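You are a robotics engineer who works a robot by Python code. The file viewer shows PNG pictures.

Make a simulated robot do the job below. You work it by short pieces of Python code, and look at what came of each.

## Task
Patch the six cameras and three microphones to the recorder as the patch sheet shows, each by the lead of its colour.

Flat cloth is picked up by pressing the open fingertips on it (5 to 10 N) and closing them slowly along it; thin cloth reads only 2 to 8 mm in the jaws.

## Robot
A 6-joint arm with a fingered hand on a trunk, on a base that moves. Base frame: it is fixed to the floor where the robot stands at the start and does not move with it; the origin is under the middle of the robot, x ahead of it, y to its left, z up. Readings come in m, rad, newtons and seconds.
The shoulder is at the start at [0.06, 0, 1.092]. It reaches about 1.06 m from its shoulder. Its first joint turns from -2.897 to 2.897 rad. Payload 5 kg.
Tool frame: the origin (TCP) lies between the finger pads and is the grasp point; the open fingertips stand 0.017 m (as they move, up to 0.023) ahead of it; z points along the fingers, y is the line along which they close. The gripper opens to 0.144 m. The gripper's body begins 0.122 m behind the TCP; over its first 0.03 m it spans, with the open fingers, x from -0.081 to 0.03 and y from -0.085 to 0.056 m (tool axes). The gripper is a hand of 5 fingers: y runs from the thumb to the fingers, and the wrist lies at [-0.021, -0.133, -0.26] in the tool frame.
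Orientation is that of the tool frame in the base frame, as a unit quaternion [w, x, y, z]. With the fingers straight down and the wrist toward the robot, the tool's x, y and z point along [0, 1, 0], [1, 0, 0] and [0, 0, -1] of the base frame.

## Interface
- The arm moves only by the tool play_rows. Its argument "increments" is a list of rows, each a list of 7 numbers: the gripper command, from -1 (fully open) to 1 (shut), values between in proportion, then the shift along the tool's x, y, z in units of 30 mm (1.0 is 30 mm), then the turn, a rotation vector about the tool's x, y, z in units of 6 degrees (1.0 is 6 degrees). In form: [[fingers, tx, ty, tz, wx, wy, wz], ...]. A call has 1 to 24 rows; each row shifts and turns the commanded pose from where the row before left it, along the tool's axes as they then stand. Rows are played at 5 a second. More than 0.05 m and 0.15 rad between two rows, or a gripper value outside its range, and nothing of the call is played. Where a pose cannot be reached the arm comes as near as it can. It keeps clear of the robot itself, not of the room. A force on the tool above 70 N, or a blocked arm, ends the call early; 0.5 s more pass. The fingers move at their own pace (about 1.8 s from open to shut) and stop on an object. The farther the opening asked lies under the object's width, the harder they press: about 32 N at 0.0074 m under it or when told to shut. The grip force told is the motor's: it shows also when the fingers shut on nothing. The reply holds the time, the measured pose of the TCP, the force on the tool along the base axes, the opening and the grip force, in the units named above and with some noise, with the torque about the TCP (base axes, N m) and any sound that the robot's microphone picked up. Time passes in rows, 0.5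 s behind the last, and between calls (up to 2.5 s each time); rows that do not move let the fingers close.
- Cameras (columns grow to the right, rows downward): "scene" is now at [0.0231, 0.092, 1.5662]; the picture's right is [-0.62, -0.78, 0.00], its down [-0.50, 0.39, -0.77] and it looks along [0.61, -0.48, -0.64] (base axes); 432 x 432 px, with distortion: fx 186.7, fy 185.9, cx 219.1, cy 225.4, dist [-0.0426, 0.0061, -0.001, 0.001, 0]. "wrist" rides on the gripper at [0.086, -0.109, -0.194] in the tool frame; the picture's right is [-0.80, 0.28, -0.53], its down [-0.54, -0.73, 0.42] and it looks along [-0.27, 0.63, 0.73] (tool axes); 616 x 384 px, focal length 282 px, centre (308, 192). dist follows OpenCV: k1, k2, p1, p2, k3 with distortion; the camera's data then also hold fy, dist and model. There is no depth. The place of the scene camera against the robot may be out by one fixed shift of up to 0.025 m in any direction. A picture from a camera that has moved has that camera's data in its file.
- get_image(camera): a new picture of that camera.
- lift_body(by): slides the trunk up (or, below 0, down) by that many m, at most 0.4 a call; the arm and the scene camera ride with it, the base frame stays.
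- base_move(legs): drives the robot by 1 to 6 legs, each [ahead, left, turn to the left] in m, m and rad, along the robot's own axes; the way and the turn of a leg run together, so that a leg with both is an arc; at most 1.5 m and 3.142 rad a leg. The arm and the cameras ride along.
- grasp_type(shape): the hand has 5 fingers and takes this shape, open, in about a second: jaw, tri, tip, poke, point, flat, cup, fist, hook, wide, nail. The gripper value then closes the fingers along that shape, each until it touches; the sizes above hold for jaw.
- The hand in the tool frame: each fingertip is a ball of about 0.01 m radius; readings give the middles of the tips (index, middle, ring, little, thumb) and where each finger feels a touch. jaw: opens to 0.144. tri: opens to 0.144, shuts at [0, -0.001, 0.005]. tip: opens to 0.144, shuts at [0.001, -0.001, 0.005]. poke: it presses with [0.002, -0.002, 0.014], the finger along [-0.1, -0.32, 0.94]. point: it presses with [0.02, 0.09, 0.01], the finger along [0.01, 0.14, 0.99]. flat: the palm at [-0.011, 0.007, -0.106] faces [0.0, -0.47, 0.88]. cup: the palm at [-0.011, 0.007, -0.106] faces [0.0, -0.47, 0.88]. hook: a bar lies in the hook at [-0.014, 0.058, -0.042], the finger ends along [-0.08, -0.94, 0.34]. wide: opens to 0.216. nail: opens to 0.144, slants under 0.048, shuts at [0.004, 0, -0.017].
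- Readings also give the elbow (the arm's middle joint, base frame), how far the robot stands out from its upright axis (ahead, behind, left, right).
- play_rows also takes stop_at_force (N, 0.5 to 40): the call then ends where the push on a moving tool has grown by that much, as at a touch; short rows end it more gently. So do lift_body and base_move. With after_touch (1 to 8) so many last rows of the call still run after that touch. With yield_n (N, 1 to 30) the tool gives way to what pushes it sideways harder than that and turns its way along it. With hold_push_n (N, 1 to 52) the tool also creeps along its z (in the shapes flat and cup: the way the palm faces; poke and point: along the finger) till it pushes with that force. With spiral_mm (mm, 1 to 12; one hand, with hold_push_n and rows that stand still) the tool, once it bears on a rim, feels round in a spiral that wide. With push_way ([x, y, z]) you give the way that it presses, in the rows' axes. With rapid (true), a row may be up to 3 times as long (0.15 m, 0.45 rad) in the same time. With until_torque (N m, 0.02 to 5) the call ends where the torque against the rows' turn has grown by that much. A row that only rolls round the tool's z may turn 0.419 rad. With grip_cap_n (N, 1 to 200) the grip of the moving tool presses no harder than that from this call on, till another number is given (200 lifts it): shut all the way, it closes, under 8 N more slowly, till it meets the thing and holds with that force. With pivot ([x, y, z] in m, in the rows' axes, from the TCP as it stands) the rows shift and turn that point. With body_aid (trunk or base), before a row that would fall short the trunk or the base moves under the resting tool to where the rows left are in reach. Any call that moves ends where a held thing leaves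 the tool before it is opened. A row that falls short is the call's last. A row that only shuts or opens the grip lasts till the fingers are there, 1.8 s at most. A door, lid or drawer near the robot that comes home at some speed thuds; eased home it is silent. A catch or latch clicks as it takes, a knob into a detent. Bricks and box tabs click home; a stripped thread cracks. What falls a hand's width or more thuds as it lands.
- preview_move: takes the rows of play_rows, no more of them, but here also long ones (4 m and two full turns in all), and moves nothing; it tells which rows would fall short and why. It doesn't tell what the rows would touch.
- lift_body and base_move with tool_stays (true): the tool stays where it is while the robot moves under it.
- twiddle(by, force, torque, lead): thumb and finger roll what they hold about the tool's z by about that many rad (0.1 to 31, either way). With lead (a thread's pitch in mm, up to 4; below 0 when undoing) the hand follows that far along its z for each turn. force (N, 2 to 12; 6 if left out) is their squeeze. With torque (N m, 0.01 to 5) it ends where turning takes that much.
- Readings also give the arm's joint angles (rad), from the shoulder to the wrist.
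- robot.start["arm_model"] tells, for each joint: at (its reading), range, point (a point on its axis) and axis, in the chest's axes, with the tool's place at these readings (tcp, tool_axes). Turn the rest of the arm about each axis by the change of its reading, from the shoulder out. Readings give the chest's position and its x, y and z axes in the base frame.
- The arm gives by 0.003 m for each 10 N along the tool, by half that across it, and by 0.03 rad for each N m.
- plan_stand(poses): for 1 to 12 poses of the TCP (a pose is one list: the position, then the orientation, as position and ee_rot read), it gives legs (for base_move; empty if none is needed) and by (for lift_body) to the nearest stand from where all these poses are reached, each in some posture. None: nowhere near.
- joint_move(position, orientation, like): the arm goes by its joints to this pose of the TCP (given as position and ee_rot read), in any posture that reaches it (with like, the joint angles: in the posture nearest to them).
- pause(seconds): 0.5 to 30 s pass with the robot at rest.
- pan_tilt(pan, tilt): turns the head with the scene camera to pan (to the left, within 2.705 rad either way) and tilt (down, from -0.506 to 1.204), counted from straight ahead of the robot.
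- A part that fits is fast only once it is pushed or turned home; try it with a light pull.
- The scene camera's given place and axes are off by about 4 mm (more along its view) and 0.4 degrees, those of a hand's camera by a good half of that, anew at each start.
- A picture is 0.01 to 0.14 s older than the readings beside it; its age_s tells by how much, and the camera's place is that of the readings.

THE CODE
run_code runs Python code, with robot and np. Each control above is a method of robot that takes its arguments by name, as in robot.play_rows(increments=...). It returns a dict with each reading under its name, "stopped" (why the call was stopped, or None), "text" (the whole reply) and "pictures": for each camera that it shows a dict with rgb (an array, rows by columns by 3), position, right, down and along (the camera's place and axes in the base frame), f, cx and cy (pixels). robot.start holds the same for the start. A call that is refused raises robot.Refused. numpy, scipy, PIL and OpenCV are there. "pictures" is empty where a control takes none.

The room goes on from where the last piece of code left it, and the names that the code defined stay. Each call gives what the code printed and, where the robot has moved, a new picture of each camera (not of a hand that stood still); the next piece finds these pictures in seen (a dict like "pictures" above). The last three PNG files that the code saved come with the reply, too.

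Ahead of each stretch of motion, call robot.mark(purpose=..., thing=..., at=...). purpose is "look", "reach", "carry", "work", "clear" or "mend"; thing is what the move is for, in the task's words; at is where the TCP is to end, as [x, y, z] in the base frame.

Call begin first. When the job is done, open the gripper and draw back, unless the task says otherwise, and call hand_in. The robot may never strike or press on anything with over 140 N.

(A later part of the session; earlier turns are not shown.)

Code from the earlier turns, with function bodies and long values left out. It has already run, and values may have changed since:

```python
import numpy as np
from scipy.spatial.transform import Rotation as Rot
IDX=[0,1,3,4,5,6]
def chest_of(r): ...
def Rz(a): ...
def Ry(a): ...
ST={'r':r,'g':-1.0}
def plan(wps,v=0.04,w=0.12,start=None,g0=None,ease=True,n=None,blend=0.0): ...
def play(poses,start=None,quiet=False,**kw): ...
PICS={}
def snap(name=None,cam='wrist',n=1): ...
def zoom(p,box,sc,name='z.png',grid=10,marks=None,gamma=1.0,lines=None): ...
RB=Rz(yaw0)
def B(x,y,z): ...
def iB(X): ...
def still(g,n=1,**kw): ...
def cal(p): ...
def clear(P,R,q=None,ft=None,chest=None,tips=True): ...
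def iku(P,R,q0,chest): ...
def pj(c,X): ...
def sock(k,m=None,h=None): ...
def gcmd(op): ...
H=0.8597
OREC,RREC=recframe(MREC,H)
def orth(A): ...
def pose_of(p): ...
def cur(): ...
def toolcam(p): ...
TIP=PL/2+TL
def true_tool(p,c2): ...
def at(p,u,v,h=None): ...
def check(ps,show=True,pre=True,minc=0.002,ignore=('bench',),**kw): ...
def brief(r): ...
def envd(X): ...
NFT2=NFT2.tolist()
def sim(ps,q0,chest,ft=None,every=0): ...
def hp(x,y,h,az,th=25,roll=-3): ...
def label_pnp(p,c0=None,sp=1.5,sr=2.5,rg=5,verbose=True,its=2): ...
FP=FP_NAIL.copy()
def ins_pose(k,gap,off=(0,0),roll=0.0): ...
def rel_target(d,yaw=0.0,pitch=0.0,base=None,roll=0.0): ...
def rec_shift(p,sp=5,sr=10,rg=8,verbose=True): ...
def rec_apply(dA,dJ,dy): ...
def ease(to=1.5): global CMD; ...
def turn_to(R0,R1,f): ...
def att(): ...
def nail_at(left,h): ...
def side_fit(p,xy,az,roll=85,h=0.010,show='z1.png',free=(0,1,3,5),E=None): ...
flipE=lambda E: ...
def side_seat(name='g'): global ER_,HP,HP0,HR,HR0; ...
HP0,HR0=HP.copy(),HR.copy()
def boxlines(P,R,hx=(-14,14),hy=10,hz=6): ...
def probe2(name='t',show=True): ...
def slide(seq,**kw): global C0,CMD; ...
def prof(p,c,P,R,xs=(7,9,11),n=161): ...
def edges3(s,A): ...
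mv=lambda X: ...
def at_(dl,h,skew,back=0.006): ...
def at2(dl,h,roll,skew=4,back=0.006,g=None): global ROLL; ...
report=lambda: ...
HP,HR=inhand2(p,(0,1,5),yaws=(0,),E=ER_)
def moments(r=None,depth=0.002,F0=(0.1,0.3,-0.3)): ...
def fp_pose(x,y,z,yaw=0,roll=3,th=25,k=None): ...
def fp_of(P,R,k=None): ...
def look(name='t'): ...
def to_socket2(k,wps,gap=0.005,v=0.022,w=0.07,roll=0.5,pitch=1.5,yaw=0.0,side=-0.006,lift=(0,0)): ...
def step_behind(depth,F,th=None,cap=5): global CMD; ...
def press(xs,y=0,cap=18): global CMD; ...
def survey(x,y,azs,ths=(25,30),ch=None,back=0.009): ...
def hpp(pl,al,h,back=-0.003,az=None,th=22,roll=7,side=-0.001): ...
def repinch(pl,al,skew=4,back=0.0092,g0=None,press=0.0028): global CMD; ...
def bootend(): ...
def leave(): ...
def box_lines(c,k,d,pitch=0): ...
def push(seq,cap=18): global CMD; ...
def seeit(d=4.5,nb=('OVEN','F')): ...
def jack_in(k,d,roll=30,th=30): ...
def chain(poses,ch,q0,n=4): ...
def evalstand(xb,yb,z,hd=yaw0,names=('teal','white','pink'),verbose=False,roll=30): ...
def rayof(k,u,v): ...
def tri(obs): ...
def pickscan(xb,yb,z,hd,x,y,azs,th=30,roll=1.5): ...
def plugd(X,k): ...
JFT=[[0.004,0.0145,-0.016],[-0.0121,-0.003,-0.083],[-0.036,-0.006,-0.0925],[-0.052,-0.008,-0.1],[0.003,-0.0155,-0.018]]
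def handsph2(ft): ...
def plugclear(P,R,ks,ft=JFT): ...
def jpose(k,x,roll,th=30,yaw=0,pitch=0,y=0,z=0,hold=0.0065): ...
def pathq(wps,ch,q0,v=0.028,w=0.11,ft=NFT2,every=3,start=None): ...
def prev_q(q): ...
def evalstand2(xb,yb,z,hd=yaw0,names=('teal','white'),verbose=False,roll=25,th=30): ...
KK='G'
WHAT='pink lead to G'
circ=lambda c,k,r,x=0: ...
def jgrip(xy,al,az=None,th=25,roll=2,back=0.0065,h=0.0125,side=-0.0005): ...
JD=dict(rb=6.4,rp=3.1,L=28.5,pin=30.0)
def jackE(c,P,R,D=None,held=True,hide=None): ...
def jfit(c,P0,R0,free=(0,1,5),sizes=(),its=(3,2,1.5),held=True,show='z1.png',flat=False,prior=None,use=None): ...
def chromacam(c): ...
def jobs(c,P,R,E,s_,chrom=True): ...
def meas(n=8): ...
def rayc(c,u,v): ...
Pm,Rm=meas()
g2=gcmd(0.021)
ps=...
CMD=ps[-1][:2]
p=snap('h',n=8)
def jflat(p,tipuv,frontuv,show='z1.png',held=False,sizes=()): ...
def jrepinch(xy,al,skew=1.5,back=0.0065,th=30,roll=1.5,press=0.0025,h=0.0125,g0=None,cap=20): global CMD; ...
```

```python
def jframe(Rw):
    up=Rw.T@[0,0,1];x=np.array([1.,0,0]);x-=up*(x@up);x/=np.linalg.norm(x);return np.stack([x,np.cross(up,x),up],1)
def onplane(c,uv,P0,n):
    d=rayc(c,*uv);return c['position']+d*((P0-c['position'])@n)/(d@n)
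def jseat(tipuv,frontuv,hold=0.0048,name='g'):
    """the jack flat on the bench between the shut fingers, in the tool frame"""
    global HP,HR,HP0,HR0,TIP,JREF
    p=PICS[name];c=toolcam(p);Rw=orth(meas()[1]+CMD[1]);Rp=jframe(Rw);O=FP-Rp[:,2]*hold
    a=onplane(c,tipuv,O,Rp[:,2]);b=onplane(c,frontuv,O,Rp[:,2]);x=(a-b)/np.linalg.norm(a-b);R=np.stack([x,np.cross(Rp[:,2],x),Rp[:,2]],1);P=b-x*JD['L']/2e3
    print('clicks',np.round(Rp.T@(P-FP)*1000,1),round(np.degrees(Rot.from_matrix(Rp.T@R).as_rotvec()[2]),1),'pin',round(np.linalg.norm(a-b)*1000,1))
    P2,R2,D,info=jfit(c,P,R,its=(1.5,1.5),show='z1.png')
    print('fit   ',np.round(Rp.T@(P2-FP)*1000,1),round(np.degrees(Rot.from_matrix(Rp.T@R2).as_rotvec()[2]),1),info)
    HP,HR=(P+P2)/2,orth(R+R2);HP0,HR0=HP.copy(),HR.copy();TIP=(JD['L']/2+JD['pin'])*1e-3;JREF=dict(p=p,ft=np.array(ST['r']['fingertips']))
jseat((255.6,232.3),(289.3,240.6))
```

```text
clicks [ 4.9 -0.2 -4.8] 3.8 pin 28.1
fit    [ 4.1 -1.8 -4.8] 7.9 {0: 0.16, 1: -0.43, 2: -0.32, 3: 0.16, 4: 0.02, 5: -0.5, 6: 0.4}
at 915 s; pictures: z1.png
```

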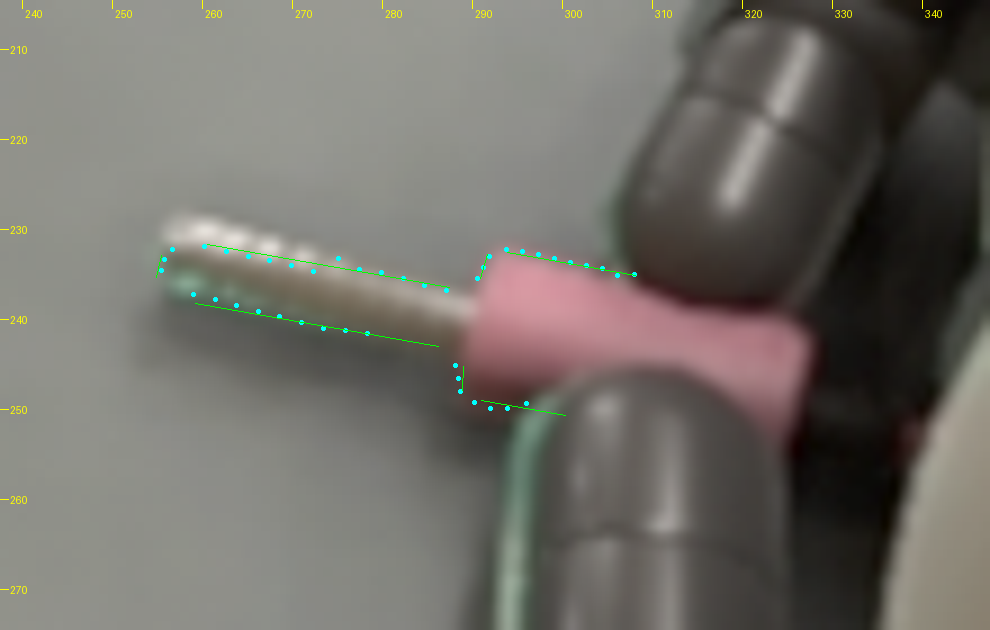

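```python
def jseat(tipuv,frontuv,hold=0.0048,name='g'):
    """the jack flat on the bench between the shut fingers, in the tool frame"""
    global HP,HR,HP0,HR0,TIP,JREF
    p=PICS[name];c=toolcam(p);Rw=orth(meas()[1]+CMD[1]);Rp=jframe(Rw);O=FP-Rp[:,2]*hold
    a=onplane(c,tipuv,O,Rp[:,2]);b=onplane(c,frontuv,O,Rp[:,2]);x=(a-b)/np.linalg.norm(a-b);R=np.stack([x,np.cross(Rp[:,2],x),Rp[:,2]],1);P=b-x*JD['L']/2e3
    print('held',np.round(Rp.T@(P-FP)*1000,1),round(np.degrees(Rot.from_matrix(Rp.T@R).as_rotvec()[2]),1),'pin',round(np.linalg.norm(a-b)*1000,1))
    HP,HR=P,R;HP0,HR0=HP.copy(),HR.copy();TIP=(JD['L']/2+JD['pin'])*1e-3;JREF=dict(p=p,ft=np.array(ST['r']['fingertips']))
    zoom(c,(240,212,345,272),9,'z1.png',gamma=0.7,lines=jlines(c,HP,HR))
def jlines(c,P,R): return [pj(c,P+np.array([e[0],e[1]])*1e-3@R.T) for e in jackE(c,P,R,held=False)]
jseat((255.2,232.7),(289.5,240.8))
CMD=meas()
P0,R0=CMD
A=[(P0+[0,0,0.005],R0,1),(P0+[0,0,0.013],R0,1)]
A+=plan([(*hp(0.835,-0.577,0.06,165,28,3),1),(*hp(0.805,-0.53,0.17,125,15,12),1),(*hp(0.805,-0.45,0.29,75,6,20),1)],v=0.03,w=0.115,start=A[-1][:2],g0=1,blend=1.2)
ch=chest_of(ST['r']);q=sim(A,ST['r']['joint angles'],ch,ft=JFT,every=4)
DZ=-0.20;ch2=(ch[0]+[0,0,DZ],ch[1]);S2=(A[-1][0]+[0,0,DZ],A[-1][1])
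def jto(k,wps,start,gap=0.008,roll=26,v=0.024,w=0.1,side=-0.012):
    Pi,Ri=ins_pose(k,gap,roll=roll)
    ps=plan([(P,R,1) for P,R in wps]+[(Pi-RREC[:,0]*0.022+RREC[:,1]*side+[0,0,0.006],turn_to(Ri,wps[-1][1],0.25),1),(Pi-RREC[:,0]*0.007+[0,0,0.001],Ri,1)],v=v,w=w,start=start,g0=1,blend=1.0)
    return ps+[(Pi-RREC[:,0]*0.002,Ri,1),(Pi,Ri,1),(Pi,Ri,1)]
C=jto('G',[hp(0.805,-0.36,0.09,38,4,25),hp(0.815,-0.26,0.08,8,14,27)],S2)
q2=sim(C,q,ch2,ft=JFT,every=2)
print(plugclear(*ins_pose('G',-0.029,roll=26),['TOP','OVEN','F']),np.round(iku(*ins_pose('G',-0.029,roll=26),q2,ch2)[0],2))
print(min(min(min(v) for v in plugclear(P,R,['TOP','F']).values()) for P,R,g in C),min(envd((P+R@(HP+HR[:,0]*TIP))[None])['rec'][0] for P,R,g in C))
```

```text
held [ 4.7 -0.3 -4.8] 4.4 pin 28.5
19 rows err 0.0 dq 0.21 margin [2.18 1.05 0.38 2.55 0.9  0.37] end [ 0.37 -0.31  2.17 -0.18  1.17 -0.43] {'bench': (0.004, 0)}
[[ 0.57  1.01  1.26 -0.31  1.95 -2.64]
 [ 0.62  0.84  1.44 -0.2   1.85 -2.53]
 [ 0.68  0.44  1.84  0.08  1.49 -2.13]
 [ 0.66  0.06  2.1   0.2   1.23 -1.63]
 [ 0.5  -0.21  2.19  0.02  1.13 -0.88]]
23 rows err 0.0 dq 0.2 margin [2.16 1.08 0.31 2.   1.54 0.37] end [-0.69 -0.09  2.12 -0.86  1.28  2.62] {'bench': (0.038, 20)}
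[[ 0.37 -0.31  2.17 -0.18  1.17 -0.43]
 [ 0.3  -0.33  2.19 -0.25  1.17 -0.21]
 [ 0.2  -0.35  2.2  -0.36  1.21  0.12]
 [ 0.09 -0.36  2.2  -0.46  1.28  0.42]
 [-0.02 -0.36  2.2  -0.52  1.32  0.71]
 [-0.12 -0.38  2.23 -0.55  1.32  1.03]
 [-0.24 -0.38  2.25 -0.59  1.31  1.35]
 [-0.37 -0.36  2.25 -0.63  1.31  1.7 ]
 [-0.53 -0.28  2.23 -0.72  1.28  2.1 ]
 [-0.66 -0.17  2.17 -0.82  1.29  2.46]
 [-0.7  -0.1   2.13 -0.87  1.29  2.63]
 [-0.69 -0.09  2.12 -0.86  1.28  2.62]]
{'TOP': (11, 17), 'OVEN': (57, 65), 'F': (18, 32)} [-0.62 -0.02  0.    2.05 -0.85  1.25  2.57]
16 0.007999999999999981
at 915 s; pictures: z1.png
```

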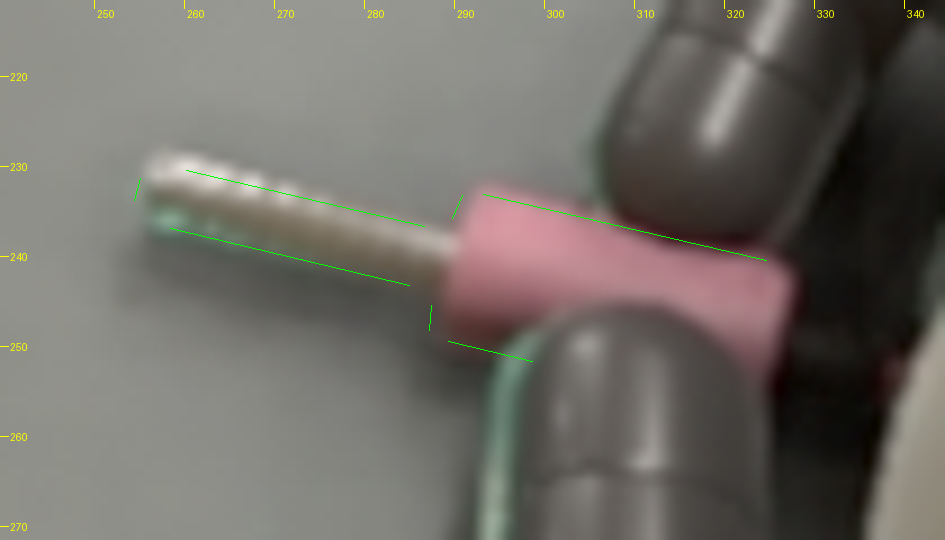

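```python
HP=HP-HR[:,0]*0.0007;HP0=HP.copy()
C=jto('G',[hp(0.805,-0.36,0.09,38,4,25),hp(0.815,-0.26,0.08,8,14,27)],S2)
if check(A,ft=JFT):
    robot.mark(purpose='carry',thing=WHAT,at=C[-1][0].tolist())
    r=play(A,start=CMD);CMD=A[-1][:2]
    PICS['j1']=snap(n=2);PICS['sj1']=snap(cam='scene',n=2)
    if not r['stopped'] and r['opening']>0.005:
        r=robot.lift_body(by=DZ);ST['r']=r;brief(r);CMD=meas()
        print(np.round(RB.T@(CMD[0]-S2[0])*1000,1),r['chest position'])
        C=jto('G',[hp(0.805,-0.36,0.09,38,4,25),hp(0.815,-0.26,0.08,8,14,27)],CMD)
        if check(C,ft=JFT):
            r=play(C,start=CMD);CMD=C[-1][:2]
p=snap('aim',n=10);zoom(p,(220,200,345,290),8,'z1.png',gamma=0.6);zoom(PICS['sj1'],(210,170,370,290),6,'z2.png',gamma=0.8)
```

```text
19 rows; ikerr 0.0 max dq 0.21 end q [ 0.37 -0.31  2.17 -0.18  1.17 -0.43] {'bench': (0.004, 0)}
t:919.7 | position:[0.6304, -0.6667, 1.1339] | ft_force:[0.2, -1.0, -0.4] | ft_torque:[0.03, 0.01, 0.03] | opening:0.0065 | finger_force:9.1 | joint angles:[0.38, -0.309, 0.0, 2.168, -0.178, 1.173, -0.447] | stopped:  | ['touch: [[0.0045, 0.0072, -0.0125], -, -, -, [0.0054, -0.0059, -0.0125]]']
t:922.9 | position:[0.6294, -0.6661, 0.9357] | ft_force:[0.2, -1.1, -0.4] | ft_torque:[0.03, 0.0, -0.02] | opening:0.0068 | finger_force:9.0 | joint angles:[0.382, -0.309, 0.0, 2.169, -0.178, 1.169, -0.447] | stopped:  | ['touch: [[0.0037, 0.0066, -0.0134], -, -, -, [0.0034, -0.0043, -0.0131]]']
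[-0.5  1.8  2.3] [0.2549, -0.46, 0.9525]
23 rows; ikerr 0.0 max dq 0.2 end q [-0.68 -0.09  2.13 -0.86  1.28  2.62] {'bench': (0.038, 20), 'rec': (0.044, 21)}
t:928.5 | position:[0.7915, -0.4196, 0.9018] | ft_force:[-0.1, -0.3, -0.5] | ft_torque:[0.01, 0.0, 0.03] | opening:0.0062 | finger_force:9.7 | joint angles:[-0.667, -0.089, 0.0, 2.128, -0.852, 1.265, 2.611] | stopped:  | ['touch: [[0.0045, 0.0063, -0.0136], -, -, -, [0.0043, -0.0055, -0.0133]]']
at 929 s; pictures: scene, wrist, z1.png, z2.png
```

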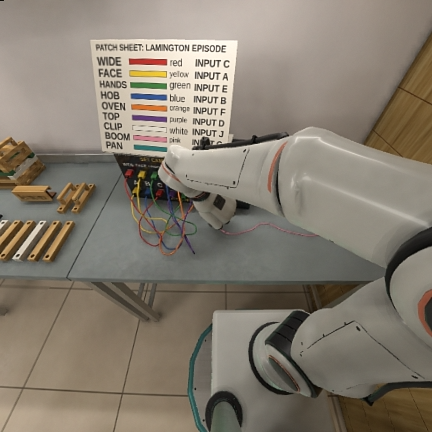

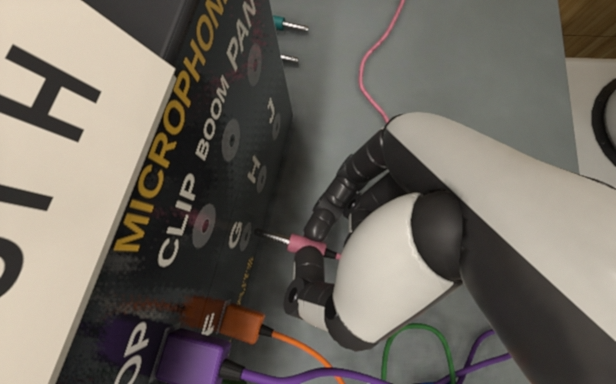

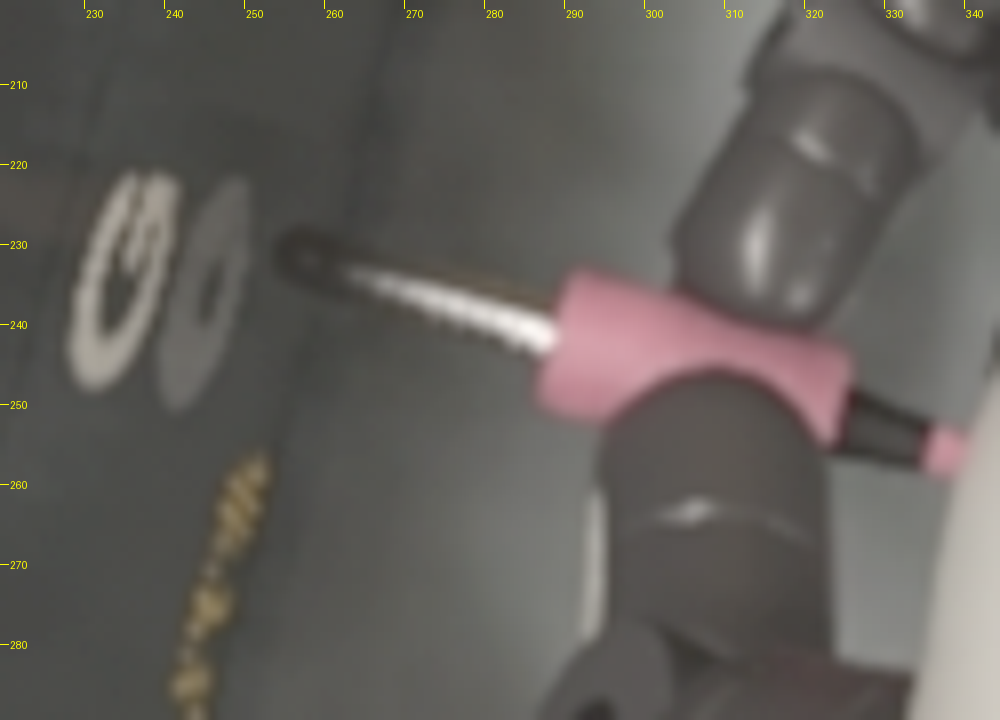

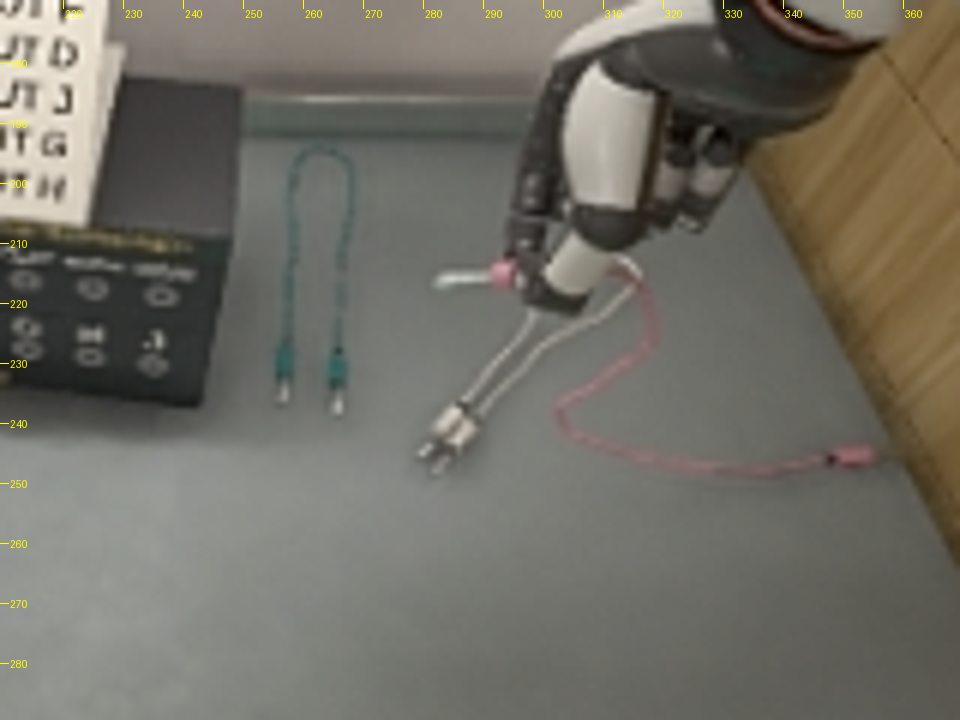

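```python
def jaim(p,tipuv,frontuv,pitch=0.0,dz=-0.0012,show=True,store=True):
    """in-hand pose from the tip and the front rim for an assumed nose-up tilt about the pinch"""
    global HP,HR
    c0=toolcam(p);Rp=HR0@Ry(-np.radians(pitch));n=Rp[:,2];piv=HP0+HR0[:,0]*((FP-HP0)@HR0[:,0])+HR0[:,2]*dz
    a=onplane(c0,tipuv,piv,n);b=onplane(c0,frontuv,piv+n*0.0,n);x=(a-b)/np.linalg.norm(a-b);R=np.stack([x,np.cross(n,x),n],1);P=a-x*TIP
    c=label_pnp(p,verbose=show) if 'pnp' not in p else p['pnp'];p['pnp']=c
    Pt,Rt=true_tool(p,c);e=RREC.T@(Pt+Rt@a-sock(KK));ax=RREC.T@Rt@x
    Pm,Rm=pose_of(p);er=RREC.T@(Pm+Rm@a-sock(KK))
    print(f'tilt {pitch}: tip',np.round(e*1000,1),'yaw',round(np.degrees(np.arctan2(ax[1],ax[0])),1),'up',round(np.degrees(np.arcsin(ax[2])),1),'pin',round(np.linalg.norm(a-b)*1000,1),'| by reading',np.round(er*1000,1),'in hand',np.round(HR0.T@(P-HP0)*1000,1),round(np.degrees(np.arctan2(*(HR0.T@x)[1::-1])),1))
    if store: HP,HR=P,R
    if show: zoom(c,(225,205,345,275),9,'z1.png',gamma=0.5,lines=jlines(c,Pt+Rt@P,Rt@R)+[circ(c,KK,r_) for r_ in (0.0032,0.012)])
    return e,np.array([np.arctan2(ax[1],ax[0]),np.arcsin(ax[2])])
p=snap('aim',n=16)
for pt_ in (-3,0,6,9): jaim(p,(253.8,231.0),(288.2,241.4),pt_,show=False,store=False)
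e,ang=jaim(p,(253.8,231.0),(288.2,241.4),3)
zoom(p,(240,218,345,268),12,'z2.png',gamma=0.4);zoom(PICS['g'],(240,218,345,268),12,'z3.png',gamma=0.4)
print(ST['r']['fingertips'],JREF['ft'])
```

```text
tilt -3: tip [-3.6 -5.7 -7.3] yaw -3.4 up -5.3 pin 30.2 | by reading [-2.9 -3.1 -7.4] in hand [ 3.2  0.8 -1.6] -5.4
tilt 0: tip [-4.3 -5.6 -4.3] yaw -3.4 up -1.9 pin 29.5 | by reading [-3.7 -3.  -4.4] in hand [ 2.2  1.1 -1.2] -3.8
tilt 6: tip [-5.8 -5.4  1.4] yaw -3.3 up 4.8 pin 28.4 | by reading [-5.2 -2.9  1.3] in hand [ 0.9  1.4 -0.7] -0.8
tilt 9: tip [-6.5 -5.3  4.2] yaw -3.2 up 8.2 pin 28.0 | by reading [-5.9 -2.8  4. ] in hand [ 0.5  1.6 -0.5] 0.8
tilt 3: tip [-5.1 -5.5 -1.4] yaw -3.3 up 1.4 pin 28.9 | by reading [-4.4 -3.  -1.6] in hand [ 1.5  1.3 -0.9] -2.3
[[0.0049, 0.0139, -0.016], [-0.012, -0.0021, -0.0844], [-0.0359, -0.0053, -0.093], [-0.0529, -0.0071, -0.1011], [0.0038, -0.0149, -0.0179]] [[ 0.0055  0.0136 -0.0171]
 [-0.012  -0.0034 -0.0825]
 [-0.0363 -0.0055 -0.0928]
 [-0.0515 -0.0076 -0.1   ]
 [ 0.0038 -0.0137 -0.019 ]]
at 929 s; pictures: z1.png, z2.png, z3.png
```

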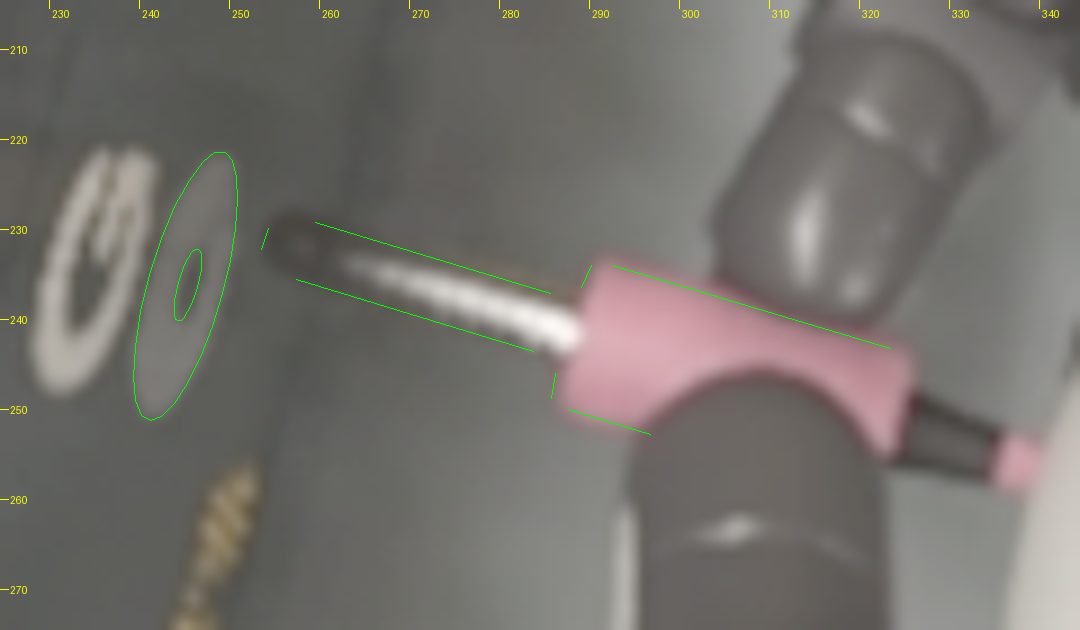

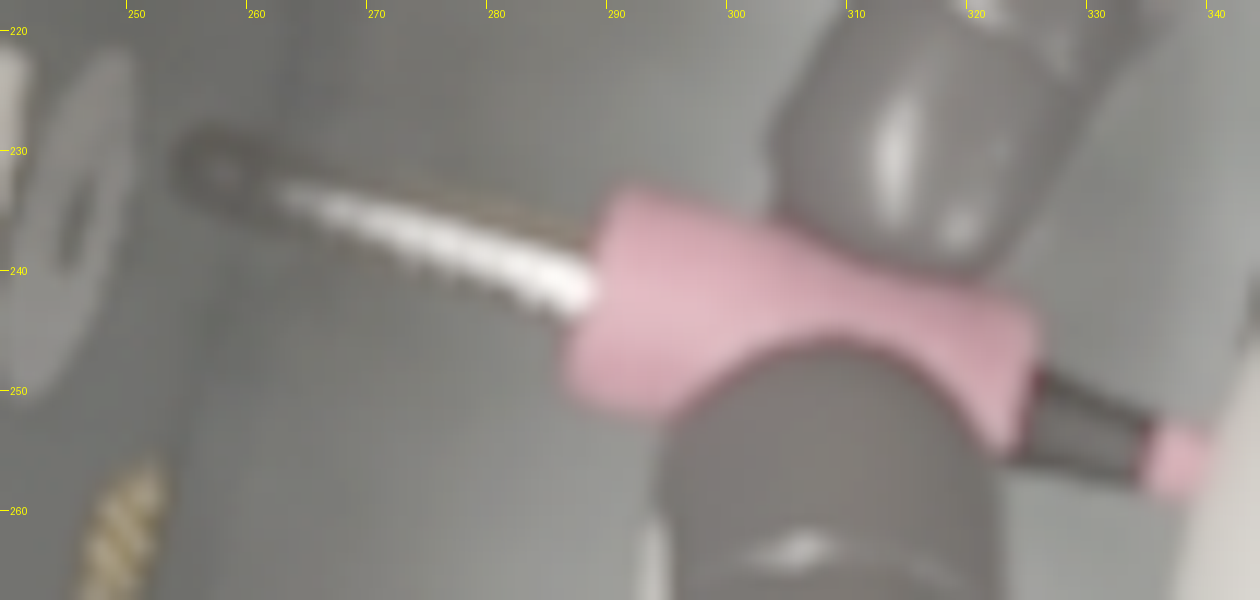

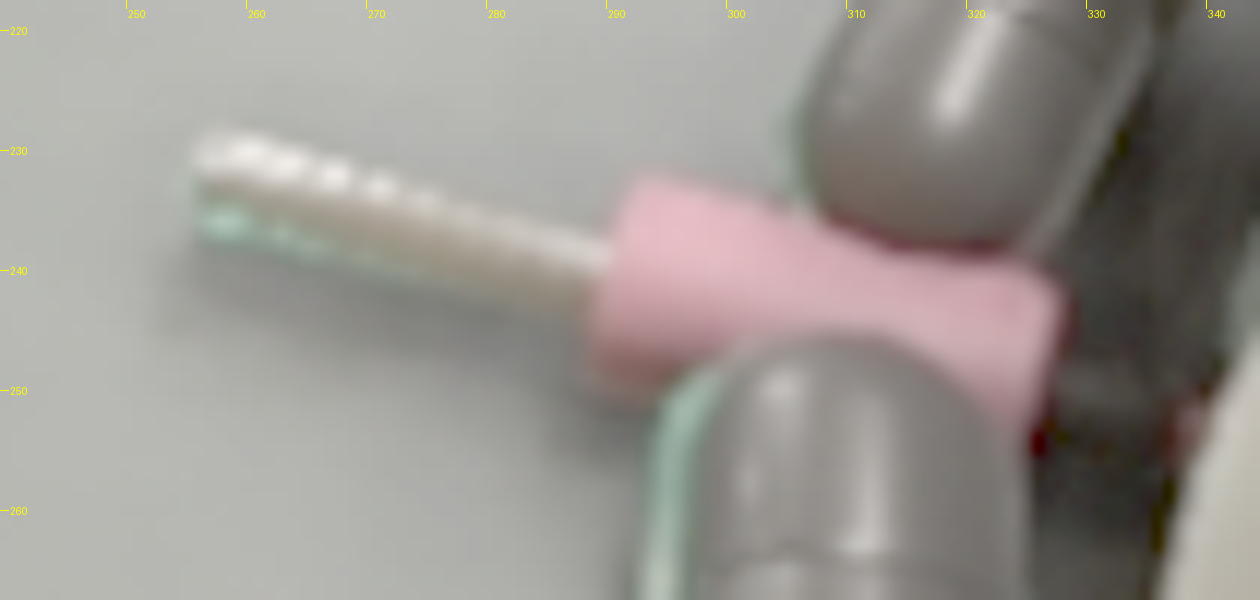

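```python
e,ang=jaim(p,(253.8,231.0),(288.2,241.4),2.5,show=False)
def jmove(d,yaw=0,pitch=0,n=3,hold=2,roll=0,**kw):
    """shift the tip by d (mm, socket axes) and turn about it (deg; pitch>0 nose down)"""
    global CMD
    d=np.array(d,float)*1e-3;ps=[]
    for f in np.linspace(0,1,n+1)[1:]:
        fl=min(1,f*1.25);ps.append((*rel_target([d[0]*f,d[1]*fl,d[2]*fl],np.radians(yaw)*fl,np.radians(pitch)*fl,CMD,np.radians(roll)*f),1))
    ps+=[ps[-1]]*hold
    r=play(ps,start=CMD,quiet=True,**kw);CMD=ps[-1][:2] if not r['stopped'] else meas()
    print('F',np.round(RREC.T@np.array(r.get('mean force',r['ft_force'])),1),r['opening'],r['finger_force'],r['touch'],[l for l in r['text'].split('\n') if 'heard' in l],r['stopped'] or '');return r
def jlook(n=12,box=(235,212,345,272)):
    p=snap('aim',n=n);c=label_pnp(p,verbose=False);p['pnp']=c;Pt,Rt=true_tool(p,c)
    print('FP',np.round(RREC.T@(Pt+Rt@FP-sock(KK))*1000,1),'tip if no slip',np.round(RREC.T@(Pt+Rt@(HP+HR[:,0]*TIP)-sock(KK))*1000,1))
    zoom(c,box,11,'z1.png',gamma=0.45,lines=[circ(c,KK,0.012)]+[l for i,l in enumerate(jlines(c,Pt+Rt@HP,Rt@HR)) if i in (0,4,5,6)],marks=pj(c,sock(KK)));return p
robot.mark(purpose='work',thing=WHAT,at=(CMD[0]+RREC[:,0]*0.034).tolist())
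jmove((2.5,5.5,1.9),3.3,0.9);p=jlook()
```

```text
tilt 2.5: tip [-5.  -5.5 -1.9] yaw -3.3 up 0.9 pin 29.0 | by reading [-4.3 -3.  -2. ] in hand [ 1.6  1.3 -1. ] -2.6
F [ 0.2  0.2 -0.4] 0.0062 9.2 [[0.0037, 0.0058, -0.0137], None, None, None, [0.004, -0.005, -0.0127]] [] 
FP [-51.1  -2.7   4.7] tip if no slip [-2.3  0.3 -0.1]
at 930 s; pictures: scene, wrist, z1.png
```

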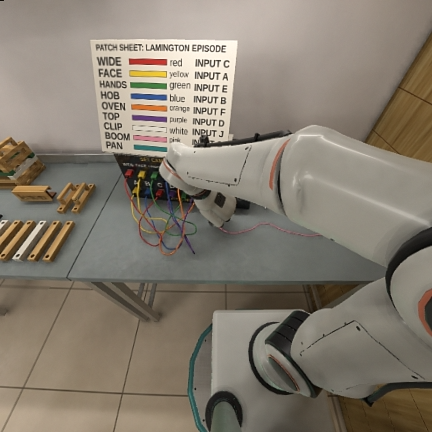

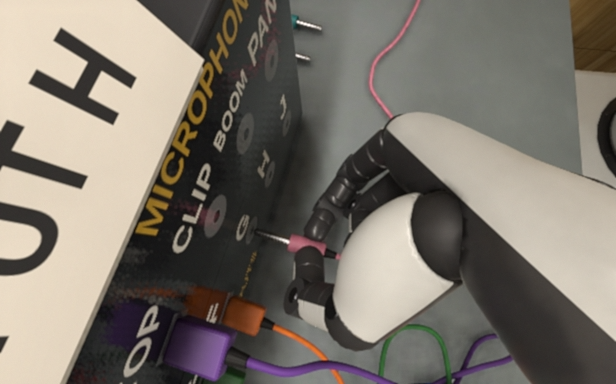

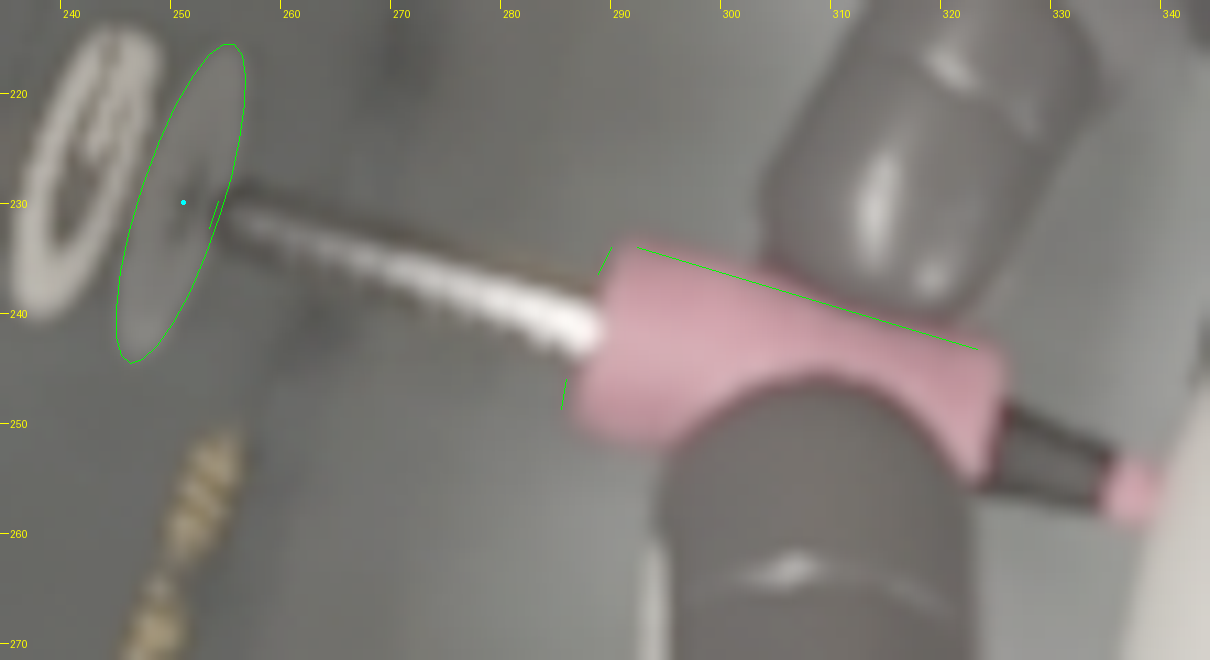

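```python
jmove((6.5,-0.2,0),n=5,stop_at_force=2.5);p=jlook();moments(depth=0.0)
```

```text
F [ 0.5  0.  -0.4] 0.0062 9.6 [[0.0029, 0.0066, -0.0135], None, None, None, [0.0034, -0.0057, -0.0128]] [] 
FP [-43.5  -2.7   6. ] tip if no slip [5.2 0.2 1.2]
   moments at the slot [ 0.01  -0.035  0.018]
at 931 s; pictures: scene, wrist, z1.png
```

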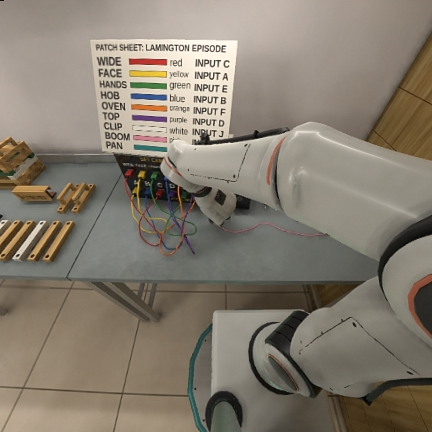

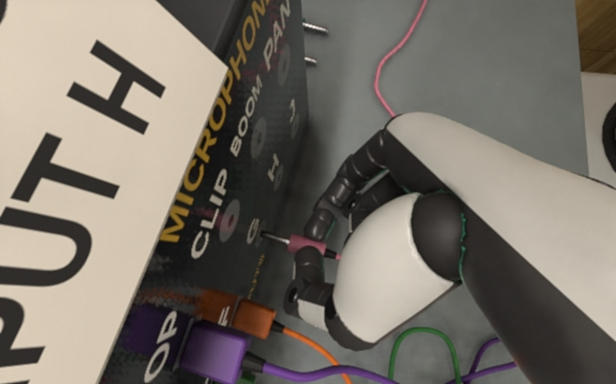

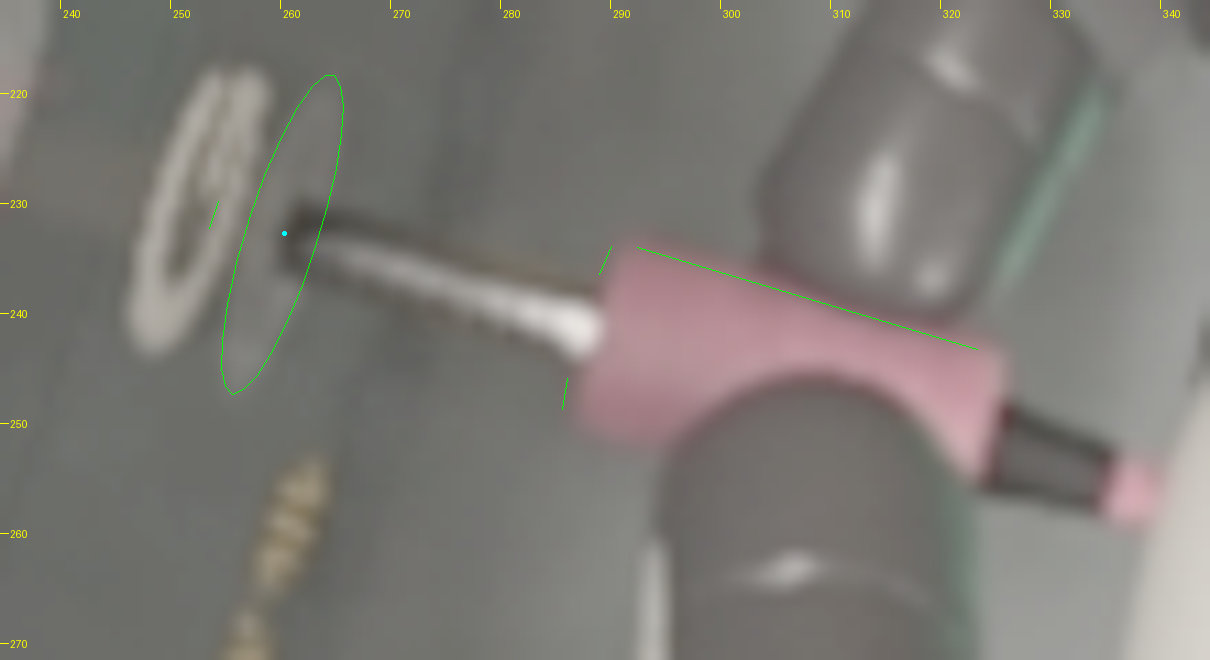

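```python
jmove((19,0,-0.8),n=6,stop_at_force=7);p=jlook(box=(250,212,350,272));moments(depth=0.01)
```

```text
F [2.9 1.7 1.4] 0.0063 18.7 [[0.0016, 0.0064, -0.0123], None, None, None, [0.0054, -0.0049, -0.0114]] [] stopped in row 5: the force on the tool changed by as much as was asked; the commanded pose now lies on the row's line, as far along as the tool got
FP [-34.9  -3.4   5. ] tip if no slip [13.9 -0.4  0.3]
   moments at the slot [0.051 0.024 0.023]
at 933 s; pictures: scene, wrist, z1.png
```

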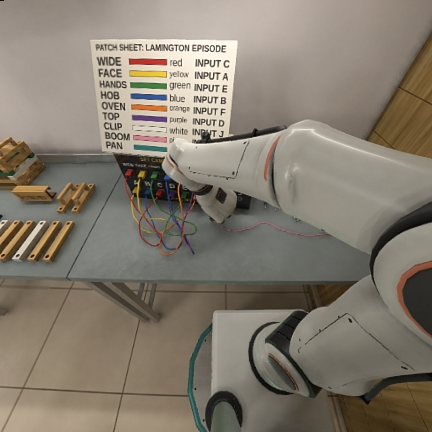

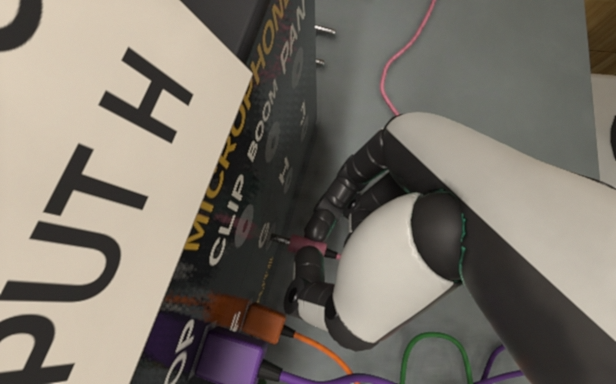

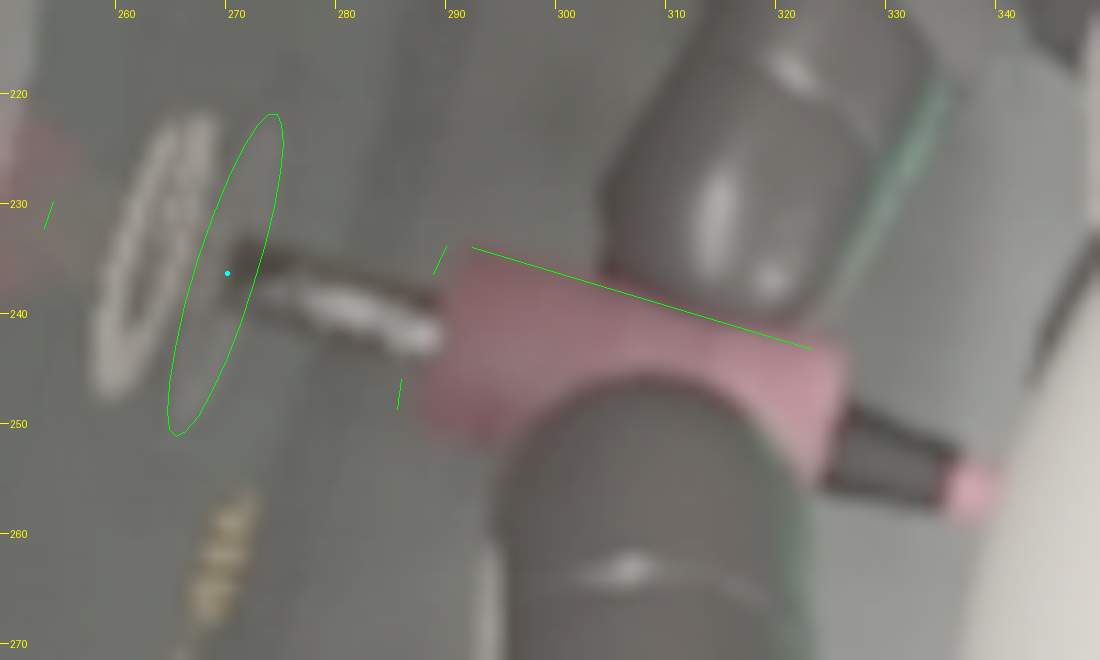

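```python
jmove((11,0.6,0.5),n=5,stop_at_force=17);p=jlook(box=(250,212,350,272));moments(depth=0.01)
```

```text
F [-10.8   0.4   1.6] 0.0066 20.0 [[0.0031, 0.0074, -0.0134], None, None, None, [0.004, -0.0065, -0.0123]] [] 
FP [-27.8  -3.    5.7] tip if no slip [21.  -0.3  0.9]
   moments at the slot [0.002 0.048 0.04 ]
at 934 s; pictures: scene, wrist, z1.png
```

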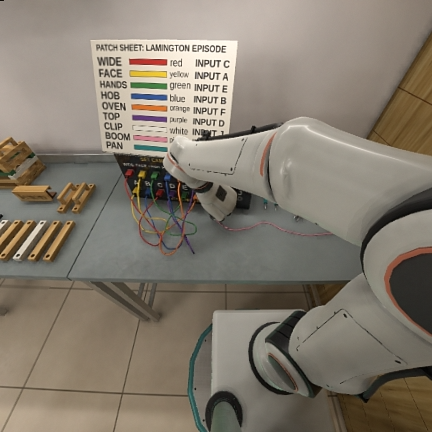

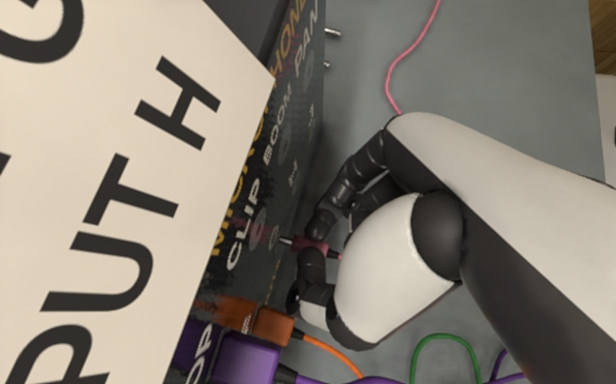

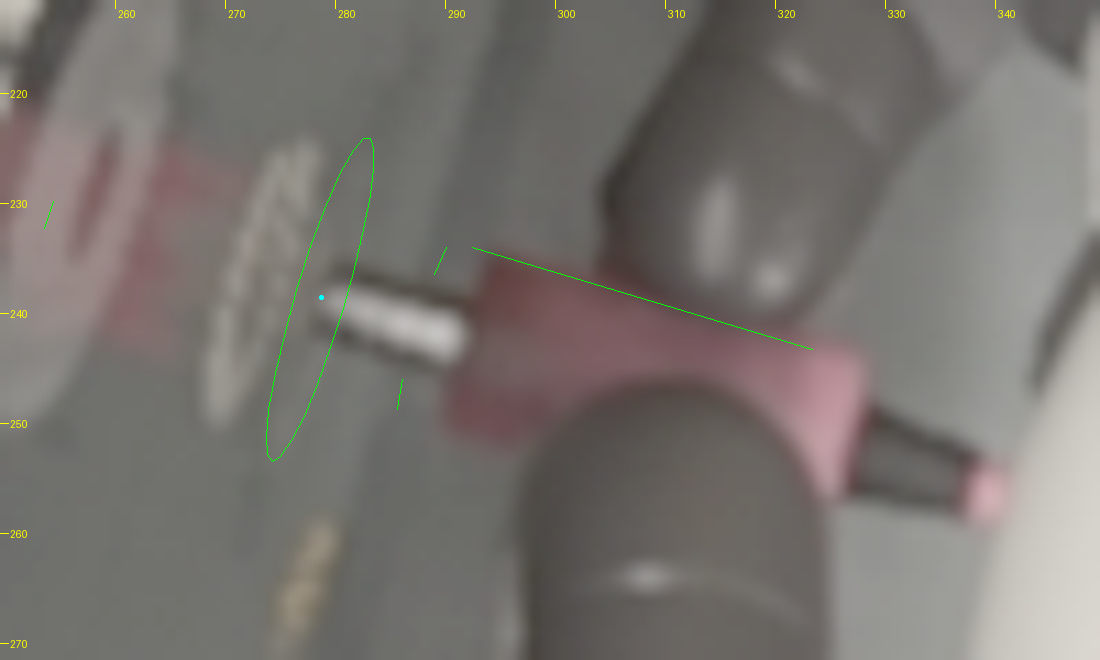

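```python
jmove((11,0.2,0.2),n=5,stop_at_force=6);p=jlook(box=(250,212,350,272));moments(depth=0.01);rec_shift(p)
```

```text
F [-10.6   1.7   1.7] 0.0066 20.3 [[0.0019, 0.0066, -0.0116], None, None, None, [0.003, -0.006, -0.0117]] [] 
FP [-17.4  -3.5   6.2] tip if no slip [31.4 -0.7  1.4]
   moments at the slot [-0.018  0.047  0.035]
labels TOP:0.95 BOOM:0.78 PAN:0.94 F:0.57 J:0.88 | shift [-0.3 -3.  -0.3] rot [-4.3 -1.8 -2.4]
{'A': [1.2, 2.0, -1.0], 'WIDE': [1.2, 2.3, -1.0], 'E': [0.6, 2.0, -0.2], 'J': [-0.0, 2.0, 0.7]}
at 936 s; pictures: scene, wrist, z1.png
```

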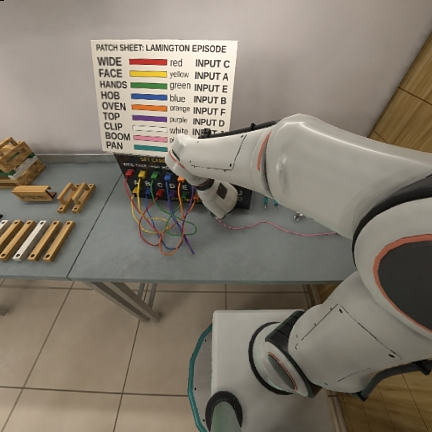

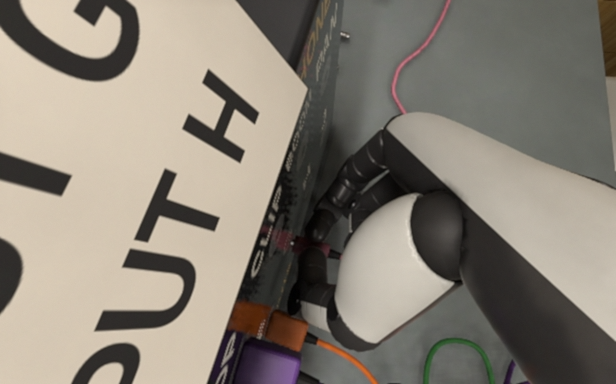

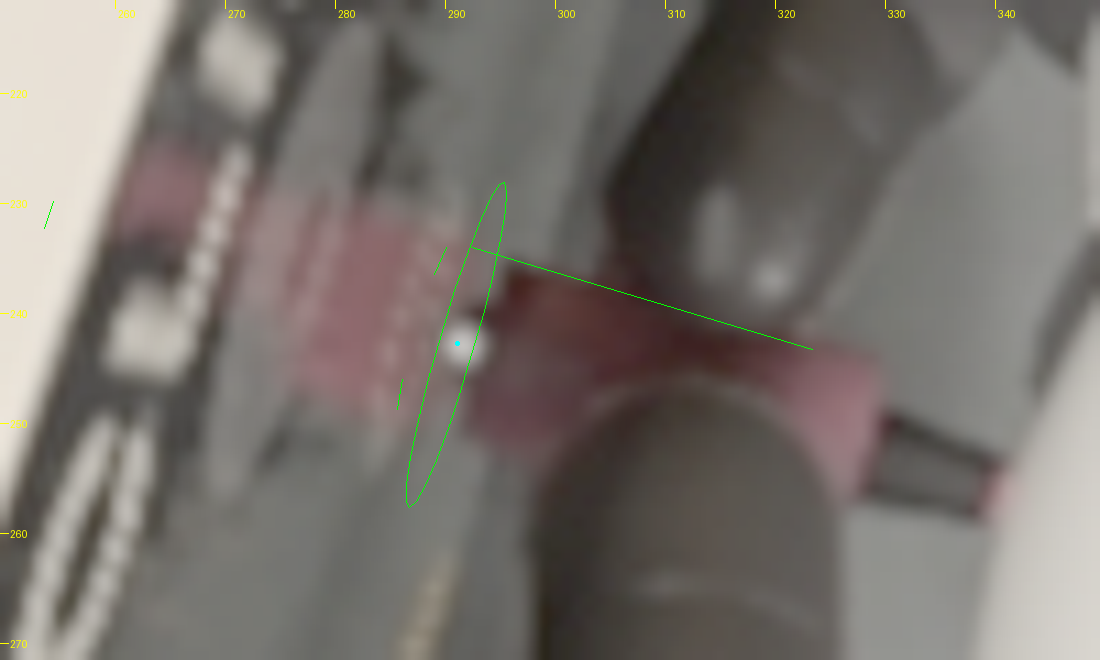

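```python
r=jmove((4,0.2,0.2),n=3,stop_at_force=5);p=jlook(box=(250,212,350,272));moments(depth=0.01);rec_shift(p)
```

```text
F [-3.9  1.7  0.9] 0.0064 20.0 [[0.0016, 0.0056, -0.0131], None, None, None, [0.004, -0.0055, -0.0107]] ['heard: snap'] stopped in row 4: the force on the tool changed by as much as was asked; the commanded pose now lies on the row's line, as far along as the tool got
FP [-16.4  -3.1   6.2] tip if no slip [32.4 -0.4  1.3]
   moments at the slot [0.015 0.023 0.019]
labels TOP:0.95 BOOM:0.59 PAN:0.93 J:0.88 | shift [-1.  -2.5  0.4] rot [ 0.2 -1.6 -1.9]
{'A': [1.4, 2.4, -0.4], 'WIDE': [1.5, 2.4, -0.4], 'E': [1.0, 2.4, -0.4], 'J': [0.5, 2.4, -0.4]}
at 937 s; pictures: scene, wrist, z1.png
```

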